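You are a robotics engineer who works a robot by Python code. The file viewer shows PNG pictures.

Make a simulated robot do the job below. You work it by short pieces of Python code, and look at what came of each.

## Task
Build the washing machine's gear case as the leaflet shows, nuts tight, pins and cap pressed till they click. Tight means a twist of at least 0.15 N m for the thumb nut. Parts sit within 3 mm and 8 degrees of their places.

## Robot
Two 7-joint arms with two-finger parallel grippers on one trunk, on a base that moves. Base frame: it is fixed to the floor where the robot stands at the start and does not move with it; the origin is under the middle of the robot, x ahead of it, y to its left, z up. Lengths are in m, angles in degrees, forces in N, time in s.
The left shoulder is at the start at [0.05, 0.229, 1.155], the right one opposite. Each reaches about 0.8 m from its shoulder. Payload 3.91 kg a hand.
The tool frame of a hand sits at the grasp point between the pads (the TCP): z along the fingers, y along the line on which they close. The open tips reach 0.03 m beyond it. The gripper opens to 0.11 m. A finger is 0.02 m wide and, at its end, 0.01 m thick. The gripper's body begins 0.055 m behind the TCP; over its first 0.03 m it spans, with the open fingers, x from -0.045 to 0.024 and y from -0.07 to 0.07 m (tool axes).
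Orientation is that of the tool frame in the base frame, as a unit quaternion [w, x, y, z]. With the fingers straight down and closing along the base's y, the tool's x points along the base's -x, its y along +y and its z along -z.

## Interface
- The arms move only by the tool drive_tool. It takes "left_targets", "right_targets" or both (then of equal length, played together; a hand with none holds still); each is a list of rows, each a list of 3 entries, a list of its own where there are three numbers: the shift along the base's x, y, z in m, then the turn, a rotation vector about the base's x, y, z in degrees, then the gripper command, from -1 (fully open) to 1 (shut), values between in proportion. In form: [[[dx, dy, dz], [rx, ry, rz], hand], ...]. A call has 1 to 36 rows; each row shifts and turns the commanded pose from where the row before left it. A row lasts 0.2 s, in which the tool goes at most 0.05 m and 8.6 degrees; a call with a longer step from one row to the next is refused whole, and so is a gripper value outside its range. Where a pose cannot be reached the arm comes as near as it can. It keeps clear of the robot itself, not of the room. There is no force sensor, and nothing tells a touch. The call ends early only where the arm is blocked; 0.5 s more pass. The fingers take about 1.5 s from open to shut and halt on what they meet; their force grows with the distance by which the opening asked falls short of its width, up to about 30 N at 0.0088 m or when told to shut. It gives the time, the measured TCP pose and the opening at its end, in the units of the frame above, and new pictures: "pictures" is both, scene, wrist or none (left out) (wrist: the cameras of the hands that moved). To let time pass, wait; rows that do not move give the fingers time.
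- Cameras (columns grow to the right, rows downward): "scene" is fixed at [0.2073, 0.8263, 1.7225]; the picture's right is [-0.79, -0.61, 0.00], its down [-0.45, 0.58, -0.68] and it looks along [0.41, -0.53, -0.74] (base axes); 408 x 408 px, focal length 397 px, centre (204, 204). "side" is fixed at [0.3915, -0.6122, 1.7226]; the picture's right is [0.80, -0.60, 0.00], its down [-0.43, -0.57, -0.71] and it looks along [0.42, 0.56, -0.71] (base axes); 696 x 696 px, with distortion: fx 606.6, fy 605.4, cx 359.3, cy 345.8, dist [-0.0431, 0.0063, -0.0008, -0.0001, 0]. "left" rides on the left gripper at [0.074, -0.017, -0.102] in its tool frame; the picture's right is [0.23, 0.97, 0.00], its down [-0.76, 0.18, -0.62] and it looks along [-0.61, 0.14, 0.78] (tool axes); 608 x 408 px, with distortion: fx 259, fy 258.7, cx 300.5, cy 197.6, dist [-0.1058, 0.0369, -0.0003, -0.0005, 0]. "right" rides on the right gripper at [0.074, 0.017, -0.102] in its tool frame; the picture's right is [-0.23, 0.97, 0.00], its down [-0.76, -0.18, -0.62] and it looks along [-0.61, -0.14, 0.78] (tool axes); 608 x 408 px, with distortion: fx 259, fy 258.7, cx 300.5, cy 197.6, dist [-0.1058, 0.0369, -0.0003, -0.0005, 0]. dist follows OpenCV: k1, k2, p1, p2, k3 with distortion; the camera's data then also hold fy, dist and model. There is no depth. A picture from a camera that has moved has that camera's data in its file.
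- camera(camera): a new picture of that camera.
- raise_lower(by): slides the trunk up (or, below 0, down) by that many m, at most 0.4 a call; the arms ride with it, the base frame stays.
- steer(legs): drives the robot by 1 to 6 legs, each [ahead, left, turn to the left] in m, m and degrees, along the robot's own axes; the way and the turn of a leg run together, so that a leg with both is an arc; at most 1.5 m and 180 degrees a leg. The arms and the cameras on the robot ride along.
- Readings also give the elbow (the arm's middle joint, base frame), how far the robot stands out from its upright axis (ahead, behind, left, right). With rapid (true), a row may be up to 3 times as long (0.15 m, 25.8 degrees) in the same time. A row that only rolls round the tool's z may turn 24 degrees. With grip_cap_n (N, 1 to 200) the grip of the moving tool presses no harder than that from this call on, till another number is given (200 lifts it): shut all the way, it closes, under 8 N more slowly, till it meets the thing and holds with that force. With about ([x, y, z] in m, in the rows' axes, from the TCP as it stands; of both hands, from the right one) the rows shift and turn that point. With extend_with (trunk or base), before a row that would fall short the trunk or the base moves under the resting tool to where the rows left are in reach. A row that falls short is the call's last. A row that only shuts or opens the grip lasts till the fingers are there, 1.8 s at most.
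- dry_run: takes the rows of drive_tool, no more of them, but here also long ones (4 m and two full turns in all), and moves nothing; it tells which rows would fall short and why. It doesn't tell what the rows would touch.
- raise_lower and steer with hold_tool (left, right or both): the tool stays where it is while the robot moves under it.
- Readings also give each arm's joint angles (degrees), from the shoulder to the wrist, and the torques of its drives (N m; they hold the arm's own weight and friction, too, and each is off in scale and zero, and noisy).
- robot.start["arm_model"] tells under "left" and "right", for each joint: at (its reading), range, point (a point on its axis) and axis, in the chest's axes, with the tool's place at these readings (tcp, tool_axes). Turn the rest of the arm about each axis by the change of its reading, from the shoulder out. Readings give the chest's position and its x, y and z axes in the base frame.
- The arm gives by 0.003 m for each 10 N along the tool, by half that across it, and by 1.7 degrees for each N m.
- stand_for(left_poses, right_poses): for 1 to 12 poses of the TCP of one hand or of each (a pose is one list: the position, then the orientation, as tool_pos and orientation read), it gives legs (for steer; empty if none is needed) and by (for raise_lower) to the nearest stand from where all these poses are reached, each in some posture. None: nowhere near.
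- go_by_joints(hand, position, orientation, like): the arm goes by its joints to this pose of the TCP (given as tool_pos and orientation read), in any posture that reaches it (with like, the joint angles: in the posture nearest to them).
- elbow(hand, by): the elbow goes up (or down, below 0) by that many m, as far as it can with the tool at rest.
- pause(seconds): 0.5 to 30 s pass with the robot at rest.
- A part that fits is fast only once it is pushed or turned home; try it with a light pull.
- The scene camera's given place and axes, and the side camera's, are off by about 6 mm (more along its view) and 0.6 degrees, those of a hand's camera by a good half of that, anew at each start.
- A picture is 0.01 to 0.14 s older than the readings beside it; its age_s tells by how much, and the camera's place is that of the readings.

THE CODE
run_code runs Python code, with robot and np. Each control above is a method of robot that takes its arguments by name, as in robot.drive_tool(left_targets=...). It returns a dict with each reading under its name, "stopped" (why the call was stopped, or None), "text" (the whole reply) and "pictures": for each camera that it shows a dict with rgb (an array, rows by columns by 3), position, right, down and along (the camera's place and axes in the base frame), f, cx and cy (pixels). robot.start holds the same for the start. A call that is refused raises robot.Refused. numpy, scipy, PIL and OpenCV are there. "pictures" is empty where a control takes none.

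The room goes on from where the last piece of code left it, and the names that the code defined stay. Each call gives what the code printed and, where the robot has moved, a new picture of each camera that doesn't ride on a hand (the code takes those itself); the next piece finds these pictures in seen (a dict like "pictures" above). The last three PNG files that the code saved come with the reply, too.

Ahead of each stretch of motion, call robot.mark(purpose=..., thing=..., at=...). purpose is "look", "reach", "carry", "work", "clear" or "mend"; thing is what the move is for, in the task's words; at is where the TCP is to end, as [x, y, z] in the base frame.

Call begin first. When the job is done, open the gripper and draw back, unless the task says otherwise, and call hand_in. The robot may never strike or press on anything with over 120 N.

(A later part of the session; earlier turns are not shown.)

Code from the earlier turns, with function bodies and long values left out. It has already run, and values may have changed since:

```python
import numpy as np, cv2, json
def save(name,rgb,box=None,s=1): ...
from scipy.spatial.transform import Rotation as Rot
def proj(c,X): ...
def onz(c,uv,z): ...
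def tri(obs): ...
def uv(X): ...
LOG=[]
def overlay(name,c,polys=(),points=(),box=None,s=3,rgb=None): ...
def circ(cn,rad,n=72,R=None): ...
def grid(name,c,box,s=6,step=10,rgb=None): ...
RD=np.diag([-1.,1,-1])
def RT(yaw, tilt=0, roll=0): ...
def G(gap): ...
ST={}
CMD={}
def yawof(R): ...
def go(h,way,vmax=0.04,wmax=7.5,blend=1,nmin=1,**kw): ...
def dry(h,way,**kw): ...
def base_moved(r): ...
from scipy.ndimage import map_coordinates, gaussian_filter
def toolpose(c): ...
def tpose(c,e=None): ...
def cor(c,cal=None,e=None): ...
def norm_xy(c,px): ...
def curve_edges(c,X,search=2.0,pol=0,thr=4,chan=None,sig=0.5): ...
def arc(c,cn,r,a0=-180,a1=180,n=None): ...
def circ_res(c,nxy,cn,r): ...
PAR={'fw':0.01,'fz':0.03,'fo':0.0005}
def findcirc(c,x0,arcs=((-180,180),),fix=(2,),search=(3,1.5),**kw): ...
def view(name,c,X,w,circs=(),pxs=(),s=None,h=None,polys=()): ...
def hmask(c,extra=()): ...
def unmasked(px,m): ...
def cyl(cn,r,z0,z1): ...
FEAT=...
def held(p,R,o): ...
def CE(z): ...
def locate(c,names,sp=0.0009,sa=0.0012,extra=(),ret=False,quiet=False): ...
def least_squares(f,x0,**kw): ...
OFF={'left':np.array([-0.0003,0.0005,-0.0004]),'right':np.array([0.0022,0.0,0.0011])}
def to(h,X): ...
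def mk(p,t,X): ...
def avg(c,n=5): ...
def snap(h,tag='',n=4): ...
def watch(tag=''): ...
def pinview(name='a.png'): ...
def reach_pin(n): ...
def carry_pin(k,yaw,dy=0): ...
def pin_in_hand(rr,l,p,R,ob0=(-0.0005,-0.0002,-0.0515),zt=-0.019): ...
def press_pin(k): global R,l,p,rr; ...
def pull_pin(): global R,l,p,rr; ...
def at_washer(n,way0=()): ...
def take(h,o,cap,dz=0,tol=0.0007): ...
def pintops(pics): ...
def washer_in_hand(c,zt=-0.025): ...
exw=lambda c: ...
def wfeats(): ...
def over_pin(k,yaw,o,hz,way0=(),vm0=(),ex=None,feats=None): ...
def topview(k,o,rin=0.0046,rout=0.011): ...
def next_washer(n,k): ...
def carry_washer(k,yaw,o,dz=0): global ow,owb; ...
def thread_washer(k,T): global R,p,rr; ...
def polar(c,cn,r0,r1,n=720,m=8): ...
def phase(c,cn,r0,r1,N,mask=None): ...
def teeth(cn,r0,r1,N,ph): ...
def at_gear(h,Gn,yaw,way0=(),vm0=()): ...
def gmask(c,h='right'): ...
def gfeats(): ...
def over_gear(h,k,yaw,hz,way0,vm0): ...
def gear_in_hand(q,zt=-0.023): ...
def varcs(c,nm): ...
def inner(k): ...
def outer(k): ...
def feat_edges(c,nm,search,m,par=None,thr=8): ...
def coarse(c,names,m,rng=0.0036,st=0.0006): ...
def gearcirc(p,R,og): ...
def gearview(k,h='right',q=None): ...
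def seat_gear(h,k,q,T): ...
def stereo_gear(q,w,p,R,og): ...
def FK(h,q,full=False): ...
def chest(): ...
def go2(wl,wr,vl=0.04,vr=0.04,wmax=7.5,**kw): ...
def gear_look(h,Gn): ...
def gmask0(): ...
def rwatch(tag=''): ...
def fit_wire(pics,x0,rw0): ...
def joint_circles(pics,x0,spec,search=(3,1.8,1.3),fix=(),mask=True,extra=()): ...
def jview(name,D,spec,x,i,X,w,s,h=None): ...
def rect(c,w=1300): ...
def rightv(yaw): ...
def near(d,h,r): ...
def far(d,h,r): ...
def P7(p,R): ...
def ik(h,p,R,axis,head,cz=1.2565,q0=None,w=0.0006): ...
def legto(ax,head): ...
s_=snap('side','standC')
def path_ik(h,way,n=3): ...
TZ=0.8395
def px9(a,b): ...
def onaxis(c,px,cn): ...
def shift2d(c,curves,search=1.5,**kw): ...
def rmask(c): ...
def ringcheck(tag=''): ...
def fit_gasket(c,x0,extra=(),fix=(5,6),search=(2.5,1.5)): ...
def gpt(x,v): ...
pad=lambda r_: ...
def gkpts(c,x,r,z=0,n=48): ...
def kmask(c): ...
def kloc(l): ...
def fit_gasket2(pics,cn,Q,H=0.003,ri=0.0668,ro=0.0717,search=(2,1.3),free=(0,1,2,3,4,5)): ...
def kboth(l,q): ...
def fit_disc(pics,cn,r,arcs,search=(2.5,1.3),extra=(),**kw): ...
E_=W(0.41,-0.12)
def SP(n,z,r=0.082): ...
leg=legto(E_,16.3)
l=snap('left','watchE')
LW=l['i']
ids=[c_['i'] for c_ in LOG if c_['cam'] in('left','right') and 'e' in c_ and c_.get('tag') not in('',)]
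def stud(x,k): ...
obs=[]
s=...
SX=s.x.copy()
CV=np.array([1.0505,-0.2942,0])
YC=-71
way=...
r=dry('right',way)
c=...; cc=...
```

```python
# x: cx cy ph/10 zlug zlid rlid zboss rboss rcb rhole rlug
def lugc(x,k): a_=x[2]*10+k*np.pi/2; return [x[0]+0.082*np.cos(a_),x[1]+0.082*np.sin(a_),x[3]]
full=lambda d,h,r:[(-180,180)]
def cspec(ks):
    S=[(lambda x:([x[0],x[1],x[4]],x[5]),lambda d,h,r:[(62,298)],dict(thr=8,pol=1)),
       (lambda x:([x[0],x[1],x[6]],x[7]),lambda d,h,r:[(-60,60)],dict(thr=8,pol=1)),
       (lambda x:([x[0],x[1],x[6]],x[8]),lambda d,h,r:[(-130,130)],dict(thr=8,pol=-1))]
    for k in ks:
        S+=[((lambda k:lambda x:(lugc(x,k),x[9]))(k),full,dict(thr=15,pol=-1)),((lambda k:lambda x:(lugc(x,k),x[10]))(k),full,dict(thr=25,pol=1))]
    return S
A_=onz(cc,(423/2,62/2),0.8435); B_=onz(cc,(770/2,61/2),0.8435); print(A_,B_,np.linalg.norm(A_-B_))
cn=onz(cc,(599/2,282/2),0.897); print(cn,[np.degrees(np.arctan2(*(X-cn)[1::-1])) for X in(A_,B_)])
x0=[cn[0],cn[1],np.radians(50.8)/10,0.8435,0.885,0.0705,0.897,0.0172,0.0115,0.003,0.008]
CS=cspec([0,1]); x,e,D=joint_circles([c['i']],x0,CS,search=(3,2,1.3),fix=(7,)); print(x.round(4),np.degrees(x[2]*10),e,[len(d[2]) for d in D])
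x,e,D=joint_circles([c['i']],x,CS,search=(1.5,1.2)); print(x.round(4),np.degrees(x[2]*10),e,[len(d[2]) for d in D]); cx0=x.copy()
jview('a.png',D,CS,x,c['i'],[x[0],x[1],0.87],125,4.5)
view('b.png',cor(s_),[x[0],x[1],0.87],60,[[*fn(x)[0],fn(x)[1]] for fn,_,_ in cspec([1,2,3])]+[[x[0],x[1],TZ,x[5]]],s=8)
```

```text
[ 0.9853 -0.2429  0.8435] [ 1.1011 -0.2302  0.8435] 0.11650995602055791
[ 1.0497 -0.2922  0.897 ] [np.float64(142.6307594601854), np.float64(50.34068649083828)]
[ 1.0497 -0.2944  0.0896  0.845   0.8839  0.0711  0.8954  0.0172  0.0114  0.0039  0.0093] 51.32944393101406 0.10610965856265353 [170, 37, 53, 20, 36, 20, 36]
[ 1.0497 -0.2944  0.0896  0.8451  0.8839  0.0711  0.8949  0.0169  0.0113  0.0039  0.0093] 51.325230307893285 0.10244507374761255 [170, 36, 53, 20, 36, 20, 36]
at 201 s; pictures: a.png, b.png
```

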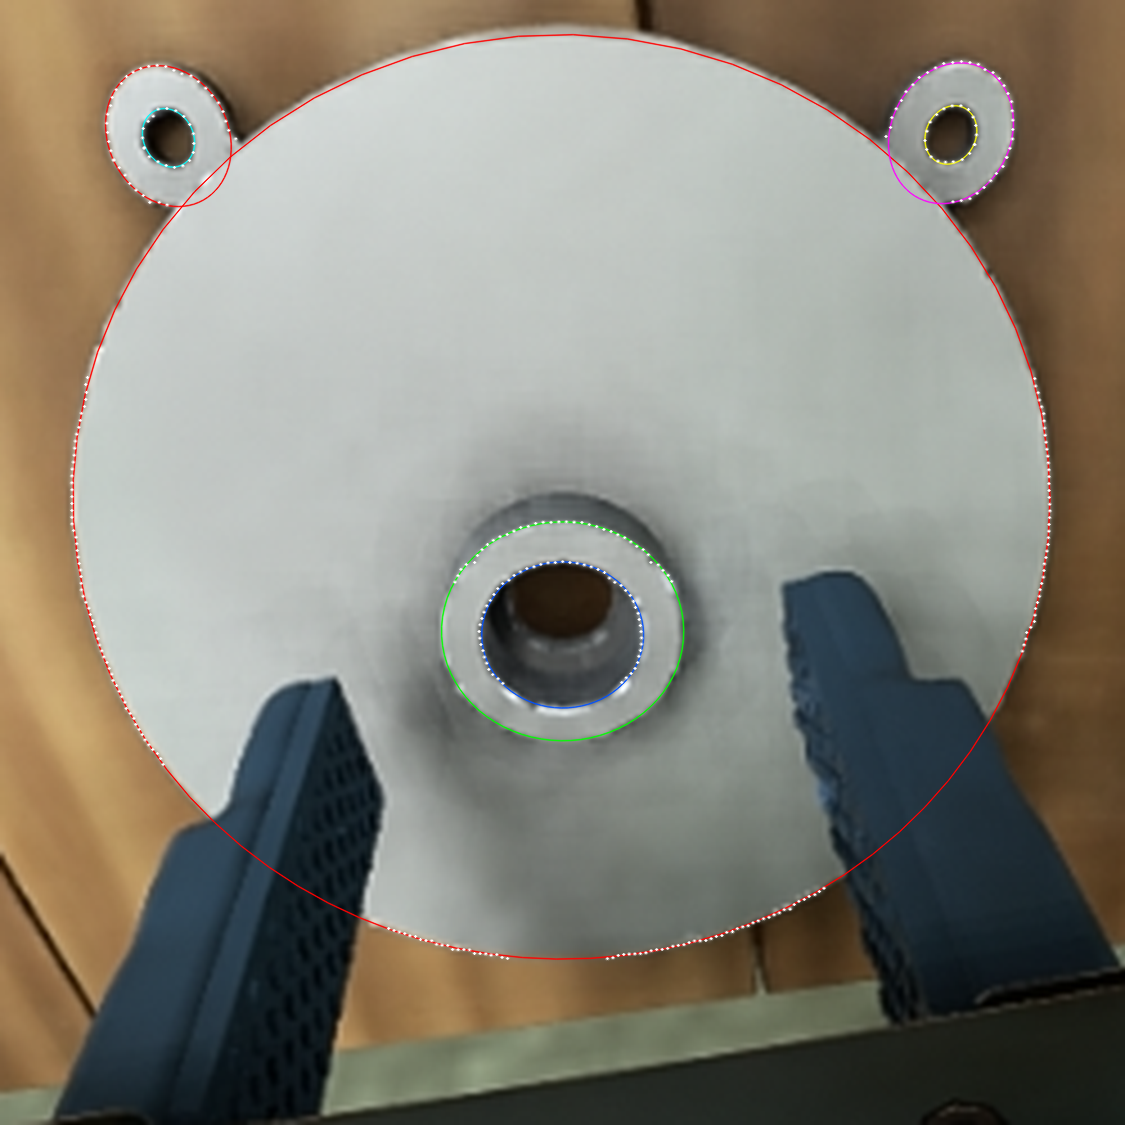

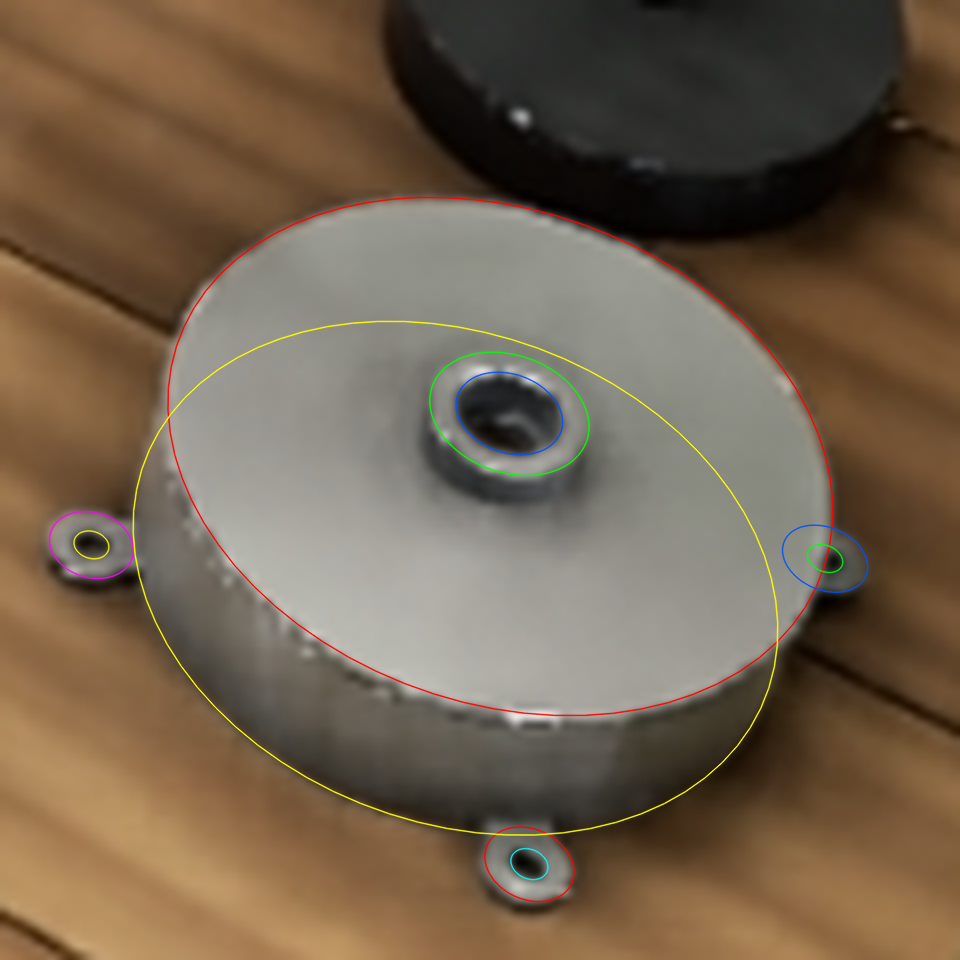

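```python
p,R=tpose(c); d=np.array([x[0],x[1],0.9158])-p; print(d)
go('right',[(CMD['right'][0]+d,None,G(0.044))],vmax=0.015)
c=snap('right','cover_at'); cc=cor(c)
x,e,D=joint_circles([c['i']],cx0,CS,search=(3,1.5,1.2),fix=(5,7,8,9,10)); print(x.round(4),np.degrees(x[2]*10),e,[len(d[2]) for d in D])
p,R=tpose(c); o=RD@R.T@(np.array([x[0],x[1],x[4]])-p); print('lid centre in tool',o.round(4))
jview('a.png',D,CS,x,c['i'],[x[0],x[1],0.87],150,3.5)
```

```text
[-0.0011 -0.0002 -0.0254]
right t=201.9 pos [ 1.0491 -0.295   0.917 ] uv [ 0.9241 -0.5776] err_mm [-1.   0.2 -1.5] rot_err [-0.09  0.07 -0.04] yaw -71.0 gap 0.0437 q [87.9, 53.5, -119.1, 62.2, -75.6, 62.5, -86.9] stop None
[ 1.0496 -0.2946  0.0894  0.8458  0.8842  0.0711  0.8955  0.0169  0.0113  0.0039  0.0093] 51.199154137081635 0.09875188743946986 [140, 41, 61, 22, 40, 22, 40]
lid centre in tool [-0.0004  0.0002 -0.0326]
at 202 s; pictures: scene, side, a.png
```

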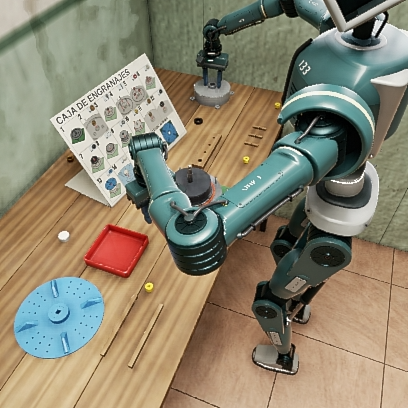

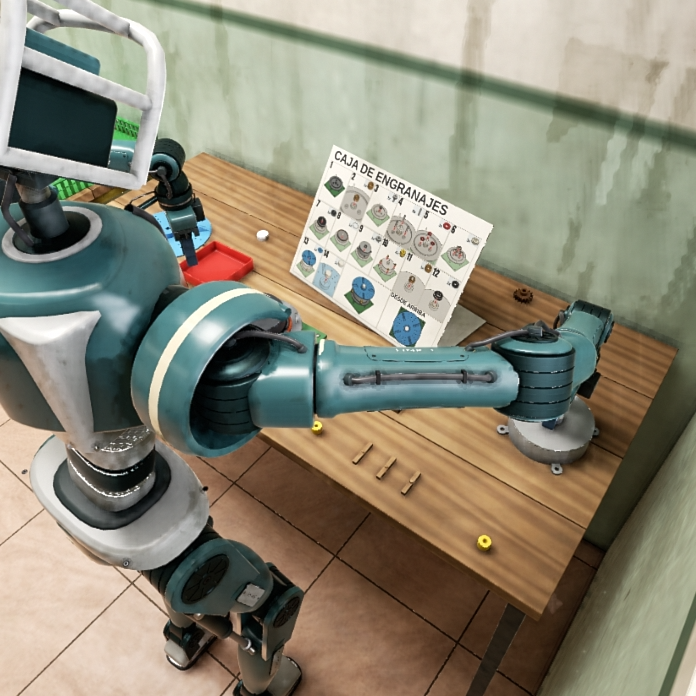

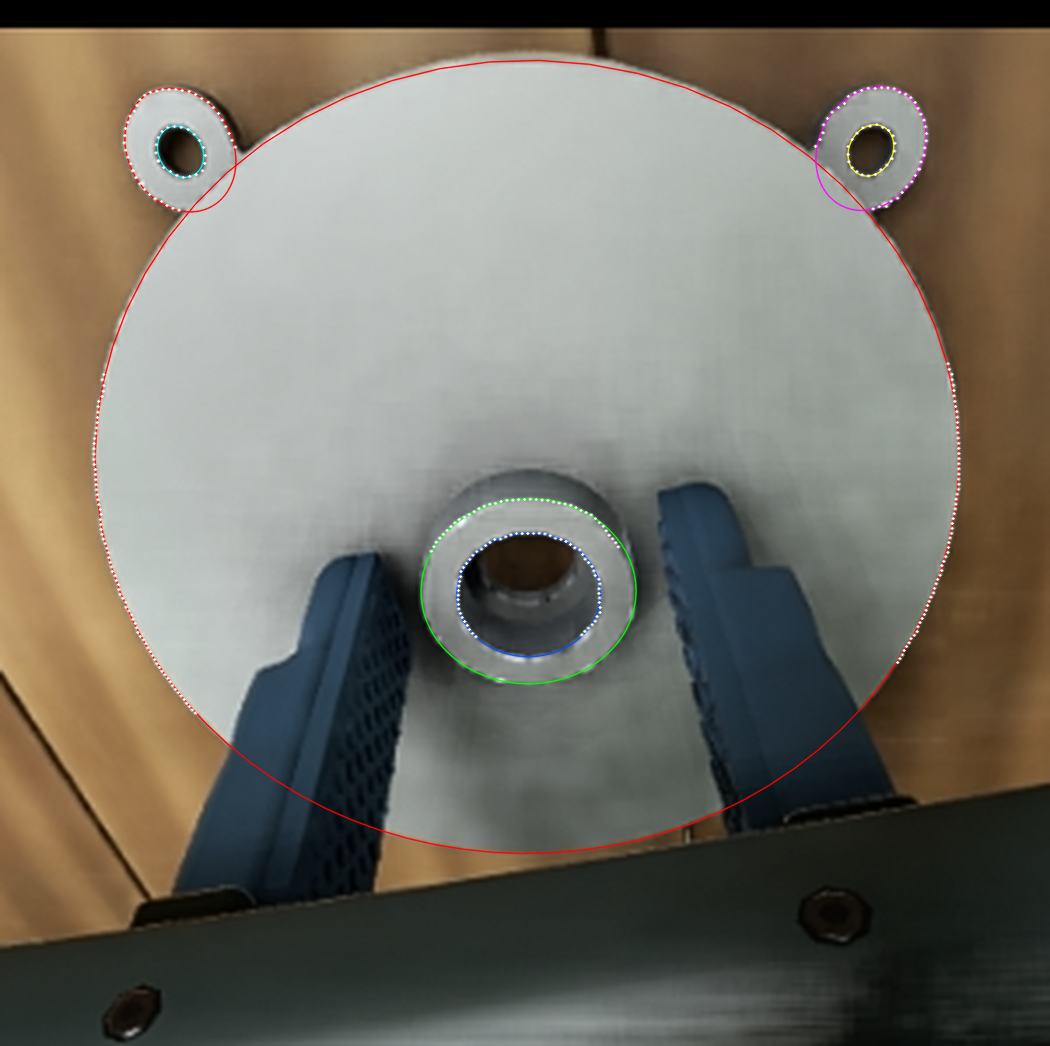

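```python
take('right',[o[0],o[1]],30,dz=-0.0015)
c=snap('right','cover_grip'); cc=cor(c)
x,e,D=joint_circles([c['i']],x,CS,search=(2,1.2),fix=(5,7,8,9,10)); print(x.round(4),np.degrees(x[2]*10),e,[len(d[2]) for d in D]); cx1=x.copy(); cg=c
p,R=tpose(c); oC=RD@R.T@(np.array([x[0],x[1],x[4]])-p); print('lid centre in tool',oC.round(4),'lug phase in tool',np.degrees(x[2]*10)-yawof(R), 'tool tilt',np.degrees(Rot.from_matrix(R@RT(yawof(R)).T).as_rotvec()))
```

```text
right t=202.6 pos [ 1.0498 -0.2948  0.9164] uv [ 0.9249 -0.5776] err_mm [-0.4  0.  -0.6] rot_err [-0.07 -0.09 -0.04] yaw -71.0 gap 0.0326 q [87.8, 53.5, -119.1, 62.3, -75.7, 62.3, -86.7] stop None
[ 1.0495 -0.2951  0.0893  0.8453  0.8838  0.0711  0.895   0.0169  0.0113  0.0039  0.0093] 51.14843464007578 0.1063860833098149 [160, 37, 59, 22, 40, 23, 42]
lid centre in tool [ 0.0005  0.0001 -0.0316] lug phase in tool 122.21767207385219 tool tilt [ 0.0418 -0.0675  0.    ]
at 203 s; pictures: scene, side
```

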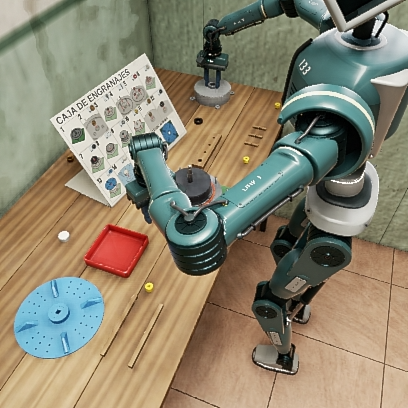

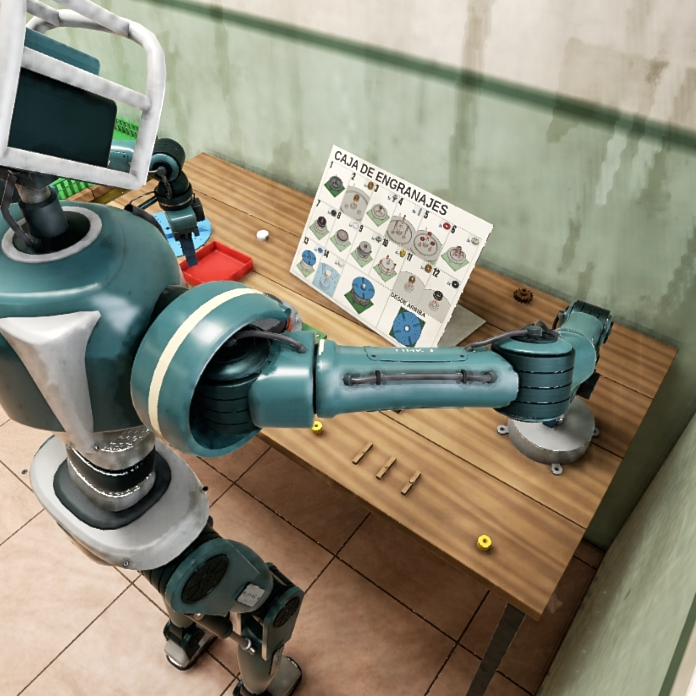

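```python
YC2=29.4; OFF['right']=np.array([-0.0004,0.001,0.0])
pT=CE(1.03)-RT(YC2)@RD@np.array([oC[0],oC[1],0])
way=[(CMD['right'][0]+[0,0,0.035],None,None),([0.93,-0.13,1.03],RT(-28),None),([0.80,0.09,1.08],RT(20),None),(to('right',pT)+[0,0,0.05],RT(YC2),None),(to('right',pT),None,None)]
vm=[0.015,0.04,0.04,0.03,0.015]
r=dry('right',way,vmax=vm)
if 'short' not in r['text']:
    mk('carry','cover',CE(0.9705)); go('right',way,vmax=vm)
    c=snap('right','cover_over'); l=watch()
    save('a.png',c['rgb'],box=(120,0,480,260),s=3.5); save('b.png',l['rgb'],box=(0,0,300,300),s=3.5)
```

```text
24 rows: every row is in reach
right t=208.3 pos [0.7482 0.2092 1.0312] uv [ 0.7768 -0.0092] err_mm [-1.1  0.7  1.2] rot_err [-0.25  0.05 -0.22] yaw 29.2 gap 0.032 q [99.6, -5.4, -106.2, 87.5, -79.1, 73.8, -102.7] stop None
at 208 s; pictures: scene, side, a.png, b.png
```

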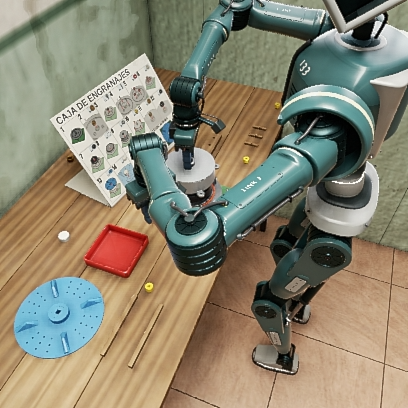

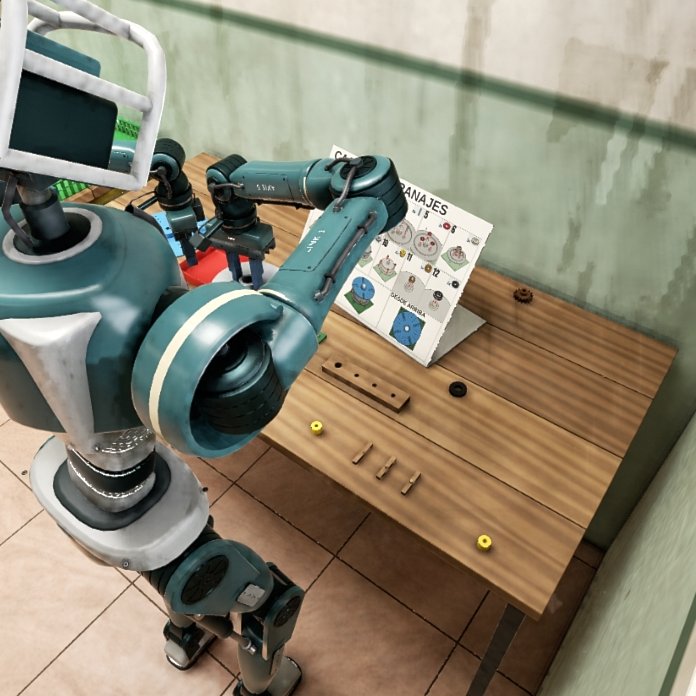

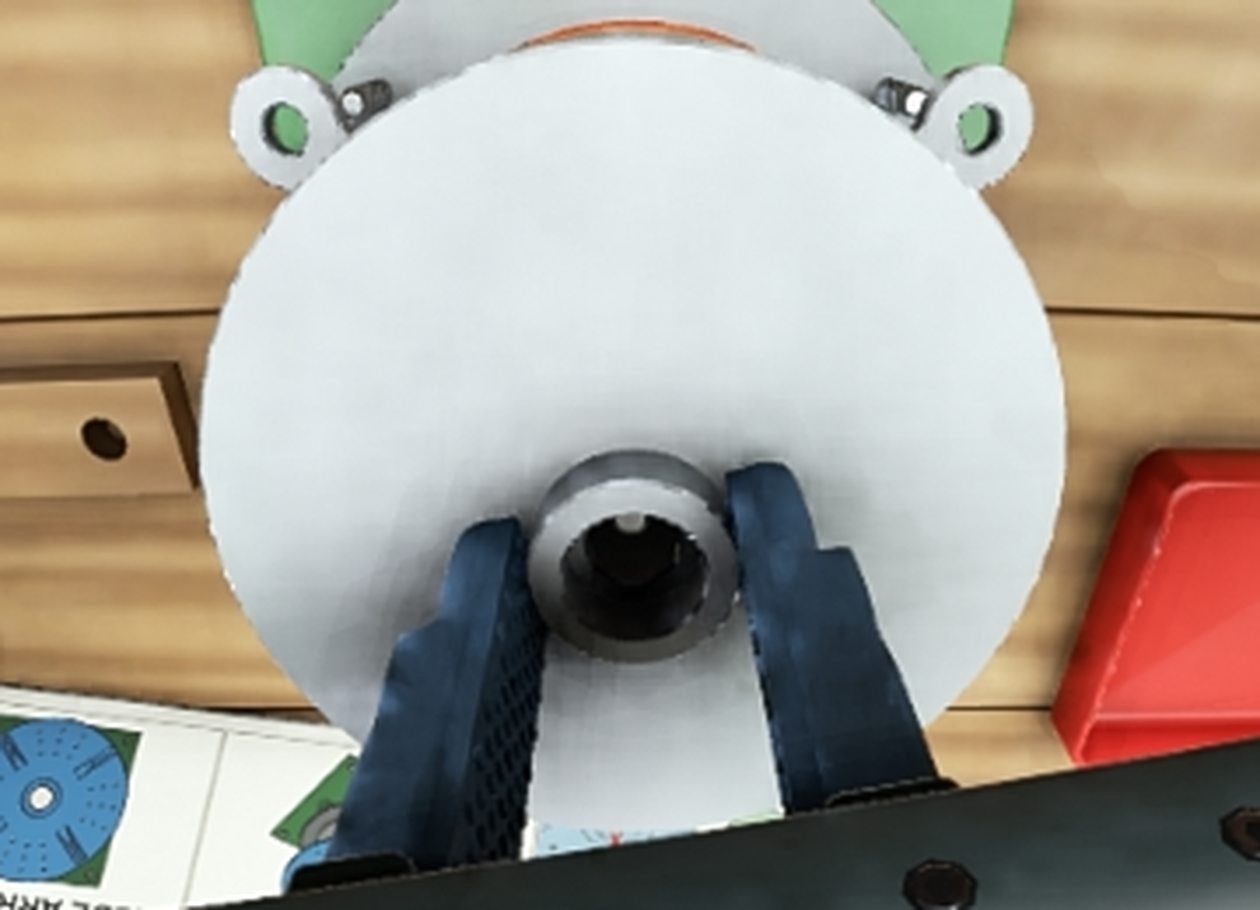

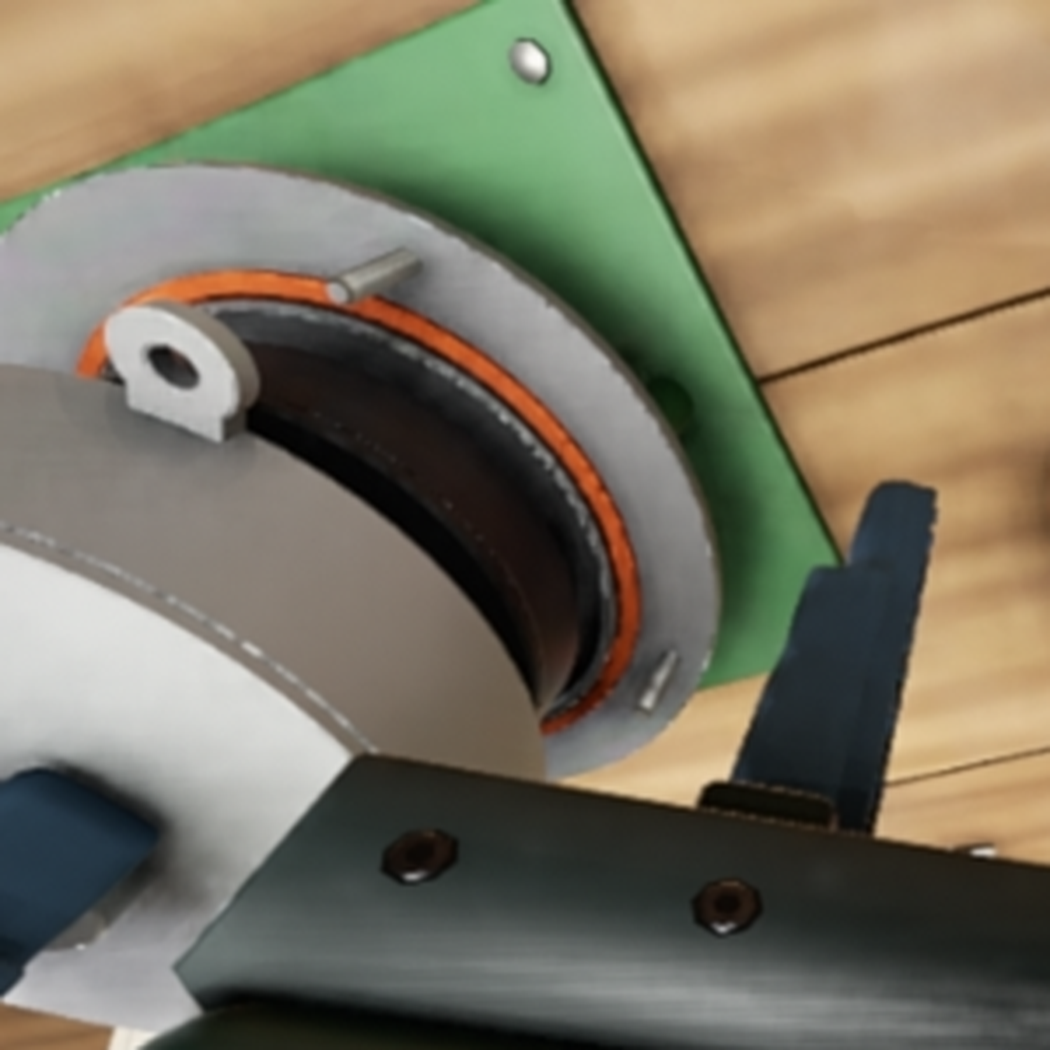

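```python
for k in range(4): FEAT['stud%d'%k]=((lambda k:lambda P:(stud(SX,k),0.00205))(k),[(-180,180)],-1)
def cmask(c,r=0.072):
    p_,R_=toolpose(c); cn=held(p_,R_,oC); y=np.radians(yawof(R_)+122.2)
    return [cyl(cn,r,cn[2]-0.0445,cn[2])]+[cyl(cn+0.082*np.array([np.cos(y+k*np.pi/2),np.sin(y+k*np.pi/2),0]),0.0085,cn[2]-0.0445,cn[2]-0.039) for k in(0,1)]
def cloc(c,studs=True):
    # stud tops by direct circle fits, then pose correction with the rim
    cc=cor(c,e=np.zeros(6)); m=hmask(c,cmask(c)); pts_=[]
    g=gaussian_filter(np.asarray(c['rgb'],float).mean(2),0.7)
    for k in((1,2) if studs else ()):
        X=np.array(stud(SX,k)); u0=proj(cc,X); i0,j0=int(u0[1]),int(u0[0]); sub=g[i0-3:i0+4,j0-3:j0+4]; a_,b_=np.unravel_index(sub.argmax(),sub.shape)
        xx,e,px=findcirc(cc,[*onz(cc,(j0-3+b_+0.5,i0-3+a_+0.5),X[2]),0.002],pol=1,thr=20,search=(1.5,1.2)); pts_.append((X,proj(cc,xx[:3]))); print('  stud',k,len(px),round(e,2),round(xx[3],4))
    e=np.zeros(6)
    for sr in(3,1.5):
        c2=cor(c,e=e); px=feat_edges(c2,'rim',sr,m); nx=norm_xy(c,px)
        def f(e):
            c2=cor(c,e=e); return np.concatenate([circ_res(c2,nx,CE(PAR['zp']),PAR['Rp'])/0.3*min(1,np.sqrt(12/len(px)))]+[(proj(c2,X)-u_)/0.15 for X,u_ in pts_]+[e[:3]/0.0009,e[3:]/0.0012])
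        s=least_squares(f,e,x_scale=0.001); e=s.x
    c['e']=e; p,R=tpose(c); print('  e',(e[:3]*1000).round(1),np.degrees(e[3:]).round(2),'pose-cmd',((p-c['cp'])*1000).round(1),len(px),np.abs(s.fun).max().round(1)); return p,R
def cfit(c):
    p,R=tpose(c); cu=dict(c); cn=held(p,R,oC); x=cx1.copy(); x[:2]=cn[:2]; x[[3,4,6]]+=cn[2]-cx1[4]; x[2]=np.radians(yawof(R)+122.2)/10
    x,e,D=joint_circles([c['i']],x,CS,search=(2.5,1.5,1.2),fix=(5,7,8,9,10))
    print('  cover off',((x[:2]-CE(0)[:2])*1000).round(2),'z lug/lid/boss',(x[[3,4,6]]*1000).round(1),'phase',round(np.degrees(x[2]*10)-151.6,2),'e',round(e,2),'in tool',((RD@R.T@(np.array([x[0],x[1],x[4]])-p))*1000).round(1),round(np.degrees(x[2]*10)-yawof(R),2))
    print('  lugs off',[((np.array(lugc(x,k))-stud(SX,k+1))[:2]*1000).round(2) for k in(0,1)])
    return x,D
p,R=cloc(c); x,D=cfit(c)
view('a.png',cor(c),[x[0],x[1],0.97],150,[[*fn(x)[0],fn(x)[1]] for fn,_,_ in CS]+[[*stud(SX,k),0.002] for k in(1,2)]+[[*CE(0.892),0.0912]],s=4)
view('b.png',cor(l),CE(0.95),130,[[*fn(x)[0],fn(x)[1]] for fn,_,_ in CS]+[[*stud(SX,k),0.002] for k in(0,1)]+[[*CE(0.892),0.0912],[x[0],x[1],x[4]-0.0445,0.0711]],s=4)
```

```text
stud 1 9 0.16 0.0019
  stud 2 9 0.1 0.0019
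  e [ 0.1  0.2 -0.3] [-0.   -0.   -0.01] pose-cmd [-0.   0.9  0.3] 27 1.1
  cover off [ 0.35 -0.44] z lug/lid/boss [ 960.2  998.8 1010.1] phase -0.16 e 0.12 in tool [  0.5  -0.  -31.5] 122.27
  lugs off [array([ 0.47, -0.25]), array([ 0.17, -0.32])]
at 208 s; pictures: a.png, b.png
```

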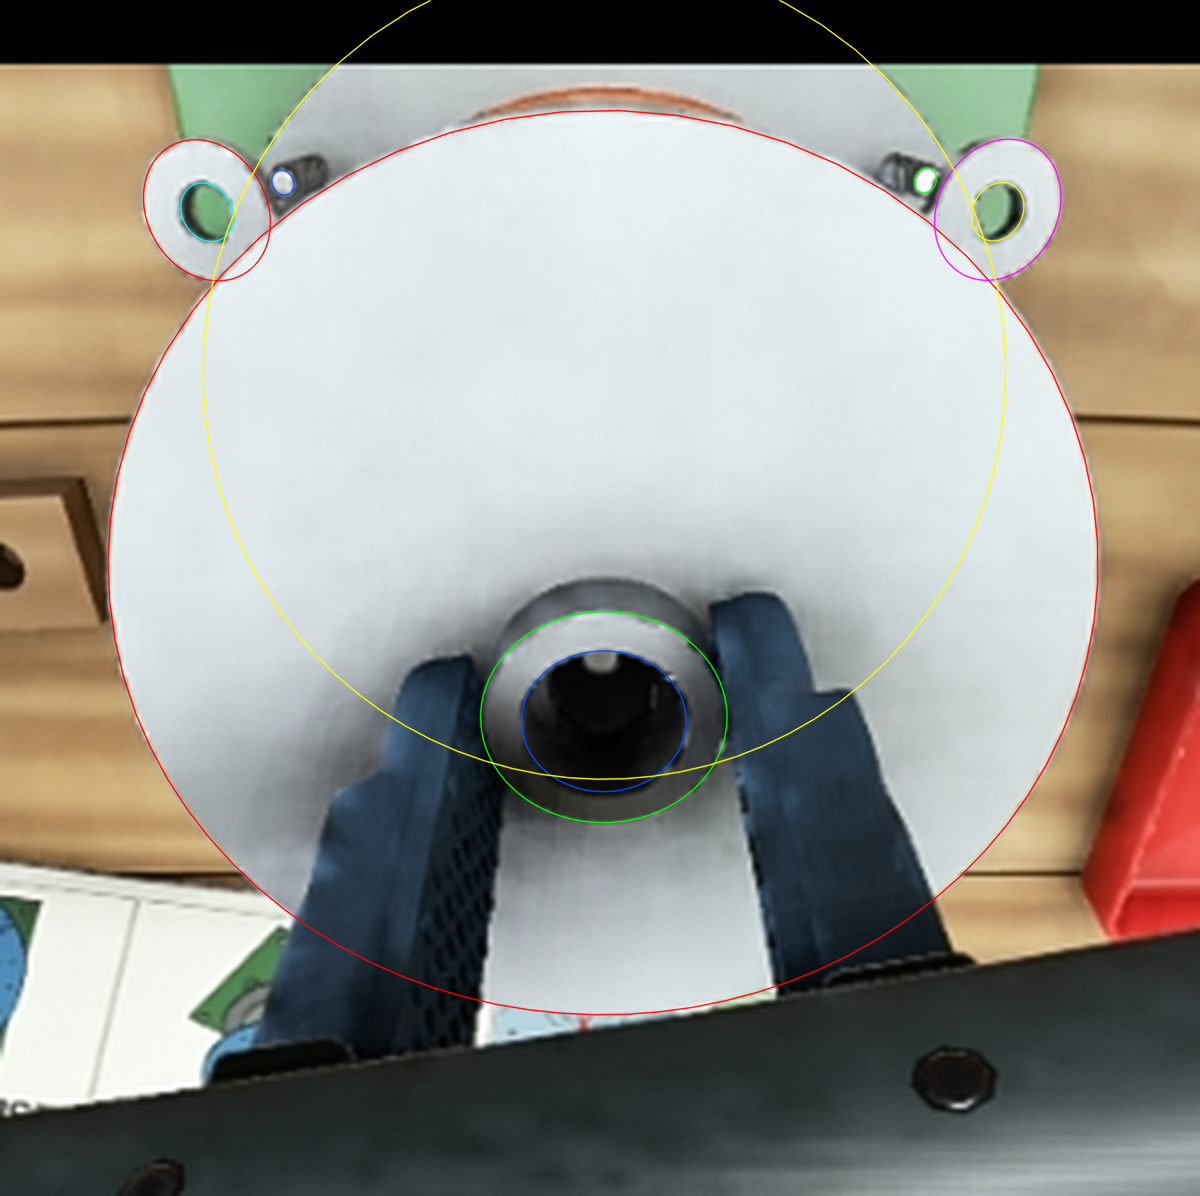

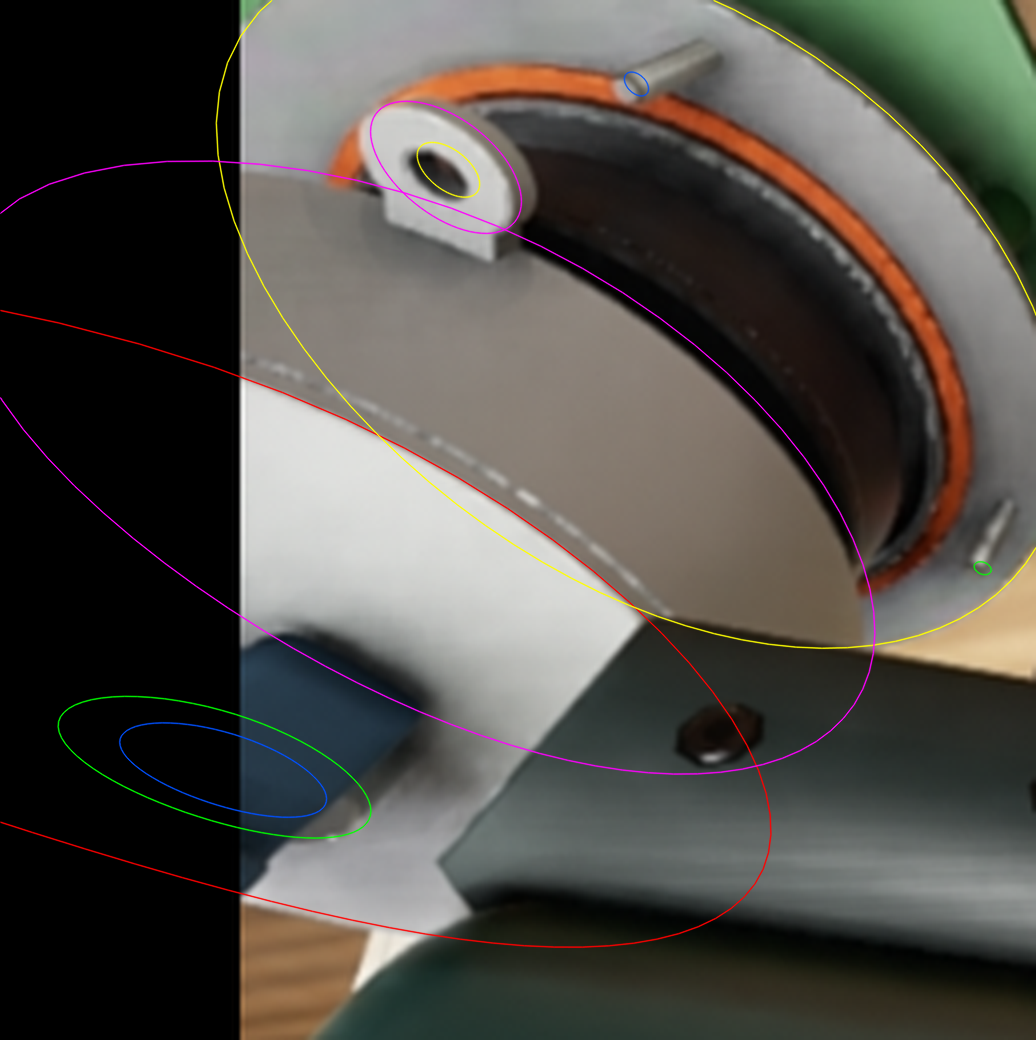

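```python
oC=np.array([0.0005,0,-0.0315]); tq0=np.array(ST['right_joint torques'])
d=np.array([PAR['cx']-0.0001-x[0],PAR['cy']-0.0008-x[1],0.966-x[4]]); print(d)
go('right',[(CMD['right'][0]+d,RT(YC2+0.15),None)],vmax=0.009)
c=snap('right','cover_low'); l=watch(); print((np.array(ST['right_joint torques'])-tq0).round(2))
save('a.png',c['rgb'],box=(120,0,480,260),s=3.5); save('b.png',l['rgb'],box=(0,0,300,300),s=3.5)
```

```text
[-0.0005 -0.0004 -0.0328]
right t=210.0 pos [0.7483 0.2076 0.9959] uv [ 0.7765 -0.0108] err_mm [-0.6 -0.6 -1.3] rot_err [-0.25  0.05 -0.37] yaw 29.2 gap 0.032 q [96.3, -6.2, -109.2, 86.7, -82.1, 71.0, -102.1] stop None
[-0.7  -0.83 -0.1   0.07 -0.14 -0.06 -0.03]
at 210 s; pictures: scene, side, a.png, b.png
```

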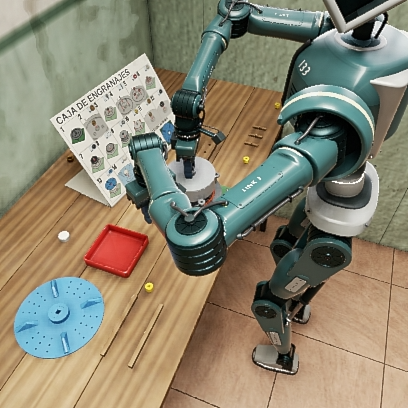

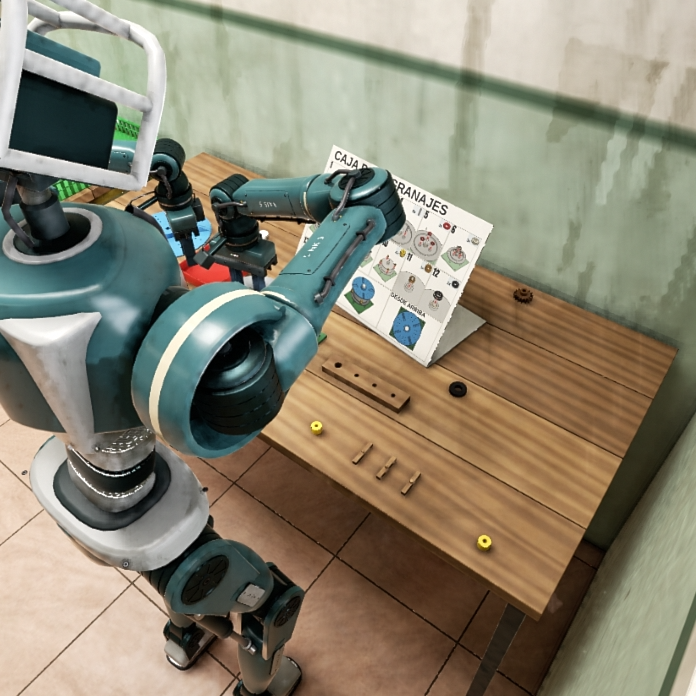

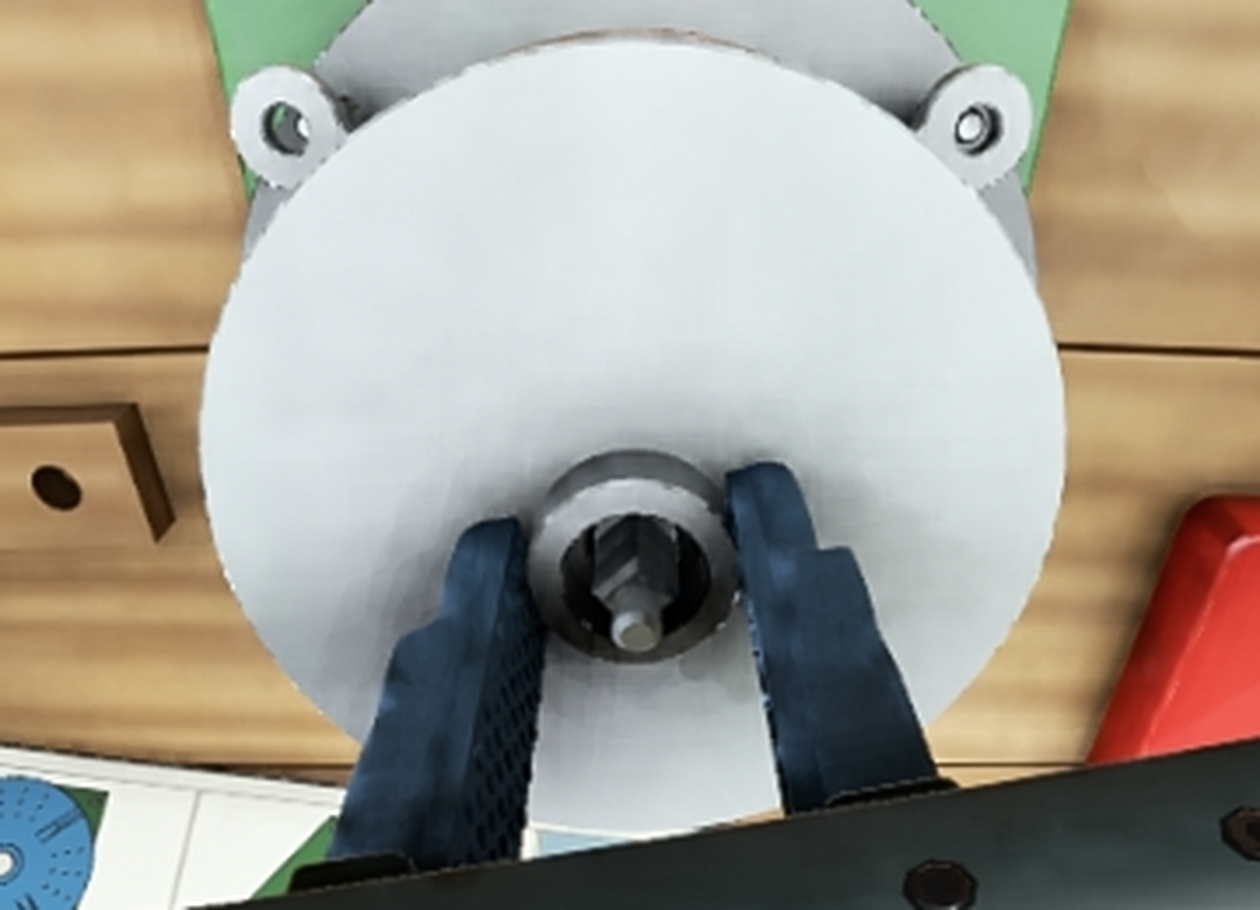

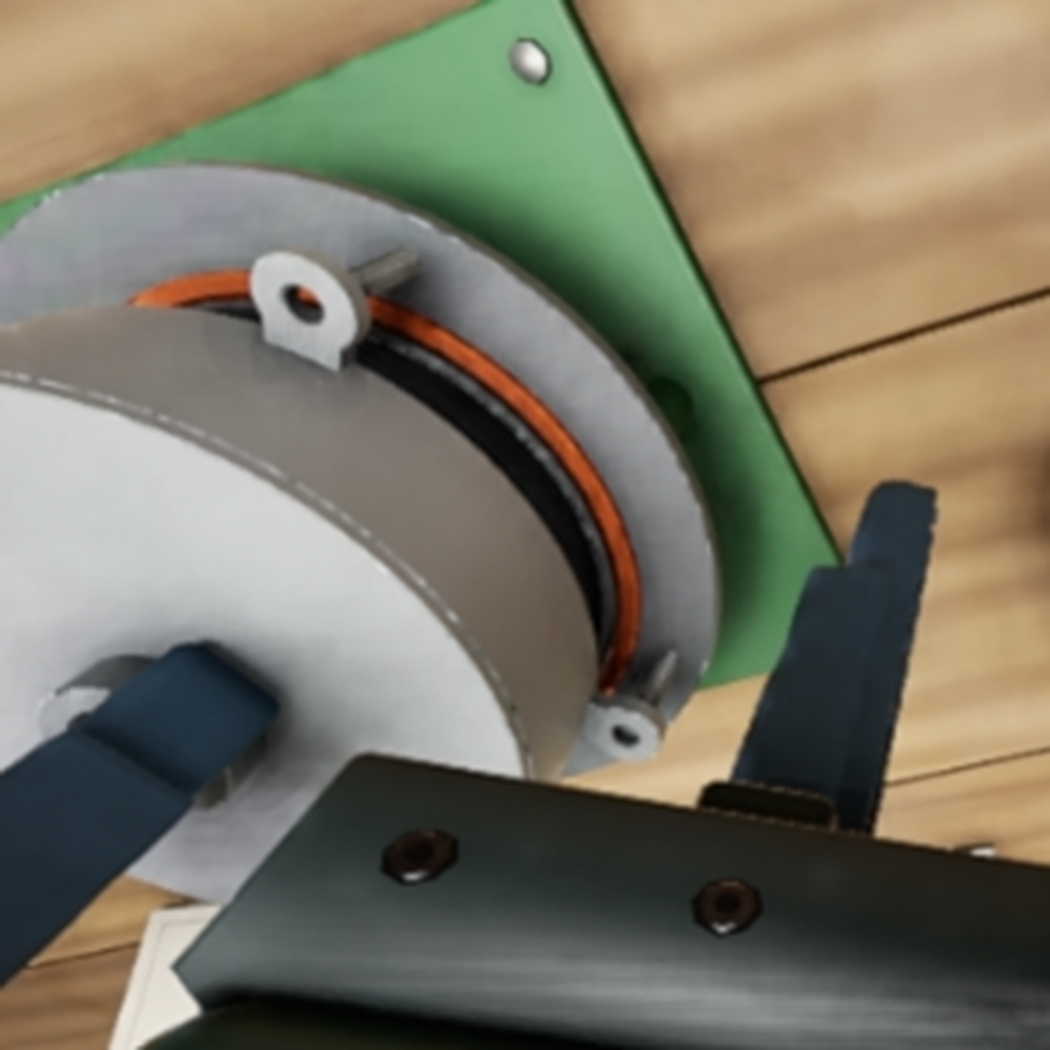

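```python
def cloc2(c,pts_,names=('rim',),extra=()):
    m=hmask(c,extra); e=np.zeros(6)
    for sr in(3,1.5,1.3):
        c2=cor(c,e=e); px=unmasked(curve_edges(c2,arc(c2,CE(PAR['zp']),PAR['Rp'],*RIMA),sr,thr=8),m); nx=norm_xy(c,px)
        def f(e):
            c2=cor(c,e=e); o=circ_res(c2,nx,CE(PAR['zp']),PAR['Rp'])/0.3*min(1,np.sqrt(12/len(px)))
            return np.concatenate([o]+[(proj(c2,np.array(X))-u_)/0.2 for X,u_ in pts_]+[e[:3]/0.0012,e[3:]/0.0012])
        s=least_squares(f,e,x_scale=0.001,loss='soft_l1'); e=s.x
    c['e']=e; p,R=tpose(c); print('  e',(e[:3]*1000).round(1),np.degrees(e[3:]).round(2),'pose-cmd',((p-c['cp'])*1000).round(1),len(px),np.abs(s.fun).max().round(1)); return p,R,px
RIMA=(-75,75)
cc=cor(c); xx,e,px=findcirc(cc,[*onz(cc,(120+971/3.5,127/3.5),0.917),0.002],pol=1,thr=20,search=(1.5,1.2)); print(len(px),e,xx)
p,R,px=cloc2(c,[(stud(SX,1),proj(cc,xx[:3]))],extra=cmask(c)); x,D=cfit(c)
view('a.png',cor(c),[x[0],x[1],0.95],150,[[*fn(x)[0],fn(x)[1]] for fn,_,_ in CS]+[[*stud(SX,k),0.002] for k in(1,2)]+[[*CE(0.892),0.0912]],[px],s=4)
grid('b.png',LOG[LW],(70,55,220,225),s=6)
```

```text
10 0.12375666040126378 [0.6769 0.2488 0.917  0.0019]
  e [ 0.3 -0.   0.3] [-0.01 -0.   -0.01] pose-cmd [-0.  -0.1 -1.5] 50 2.8
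  cover off [-0.17 -1.68] z lug/lid/boss [925.7 964.1 975.4] phase -0.07 e 0.12 in tool [  0.5   0.  -31.6] 122.29
  lugs off [array([-0.11, -1.61]), array([-0.24, -1.62])]
at 210 s; pictures: a.png, b.png
```

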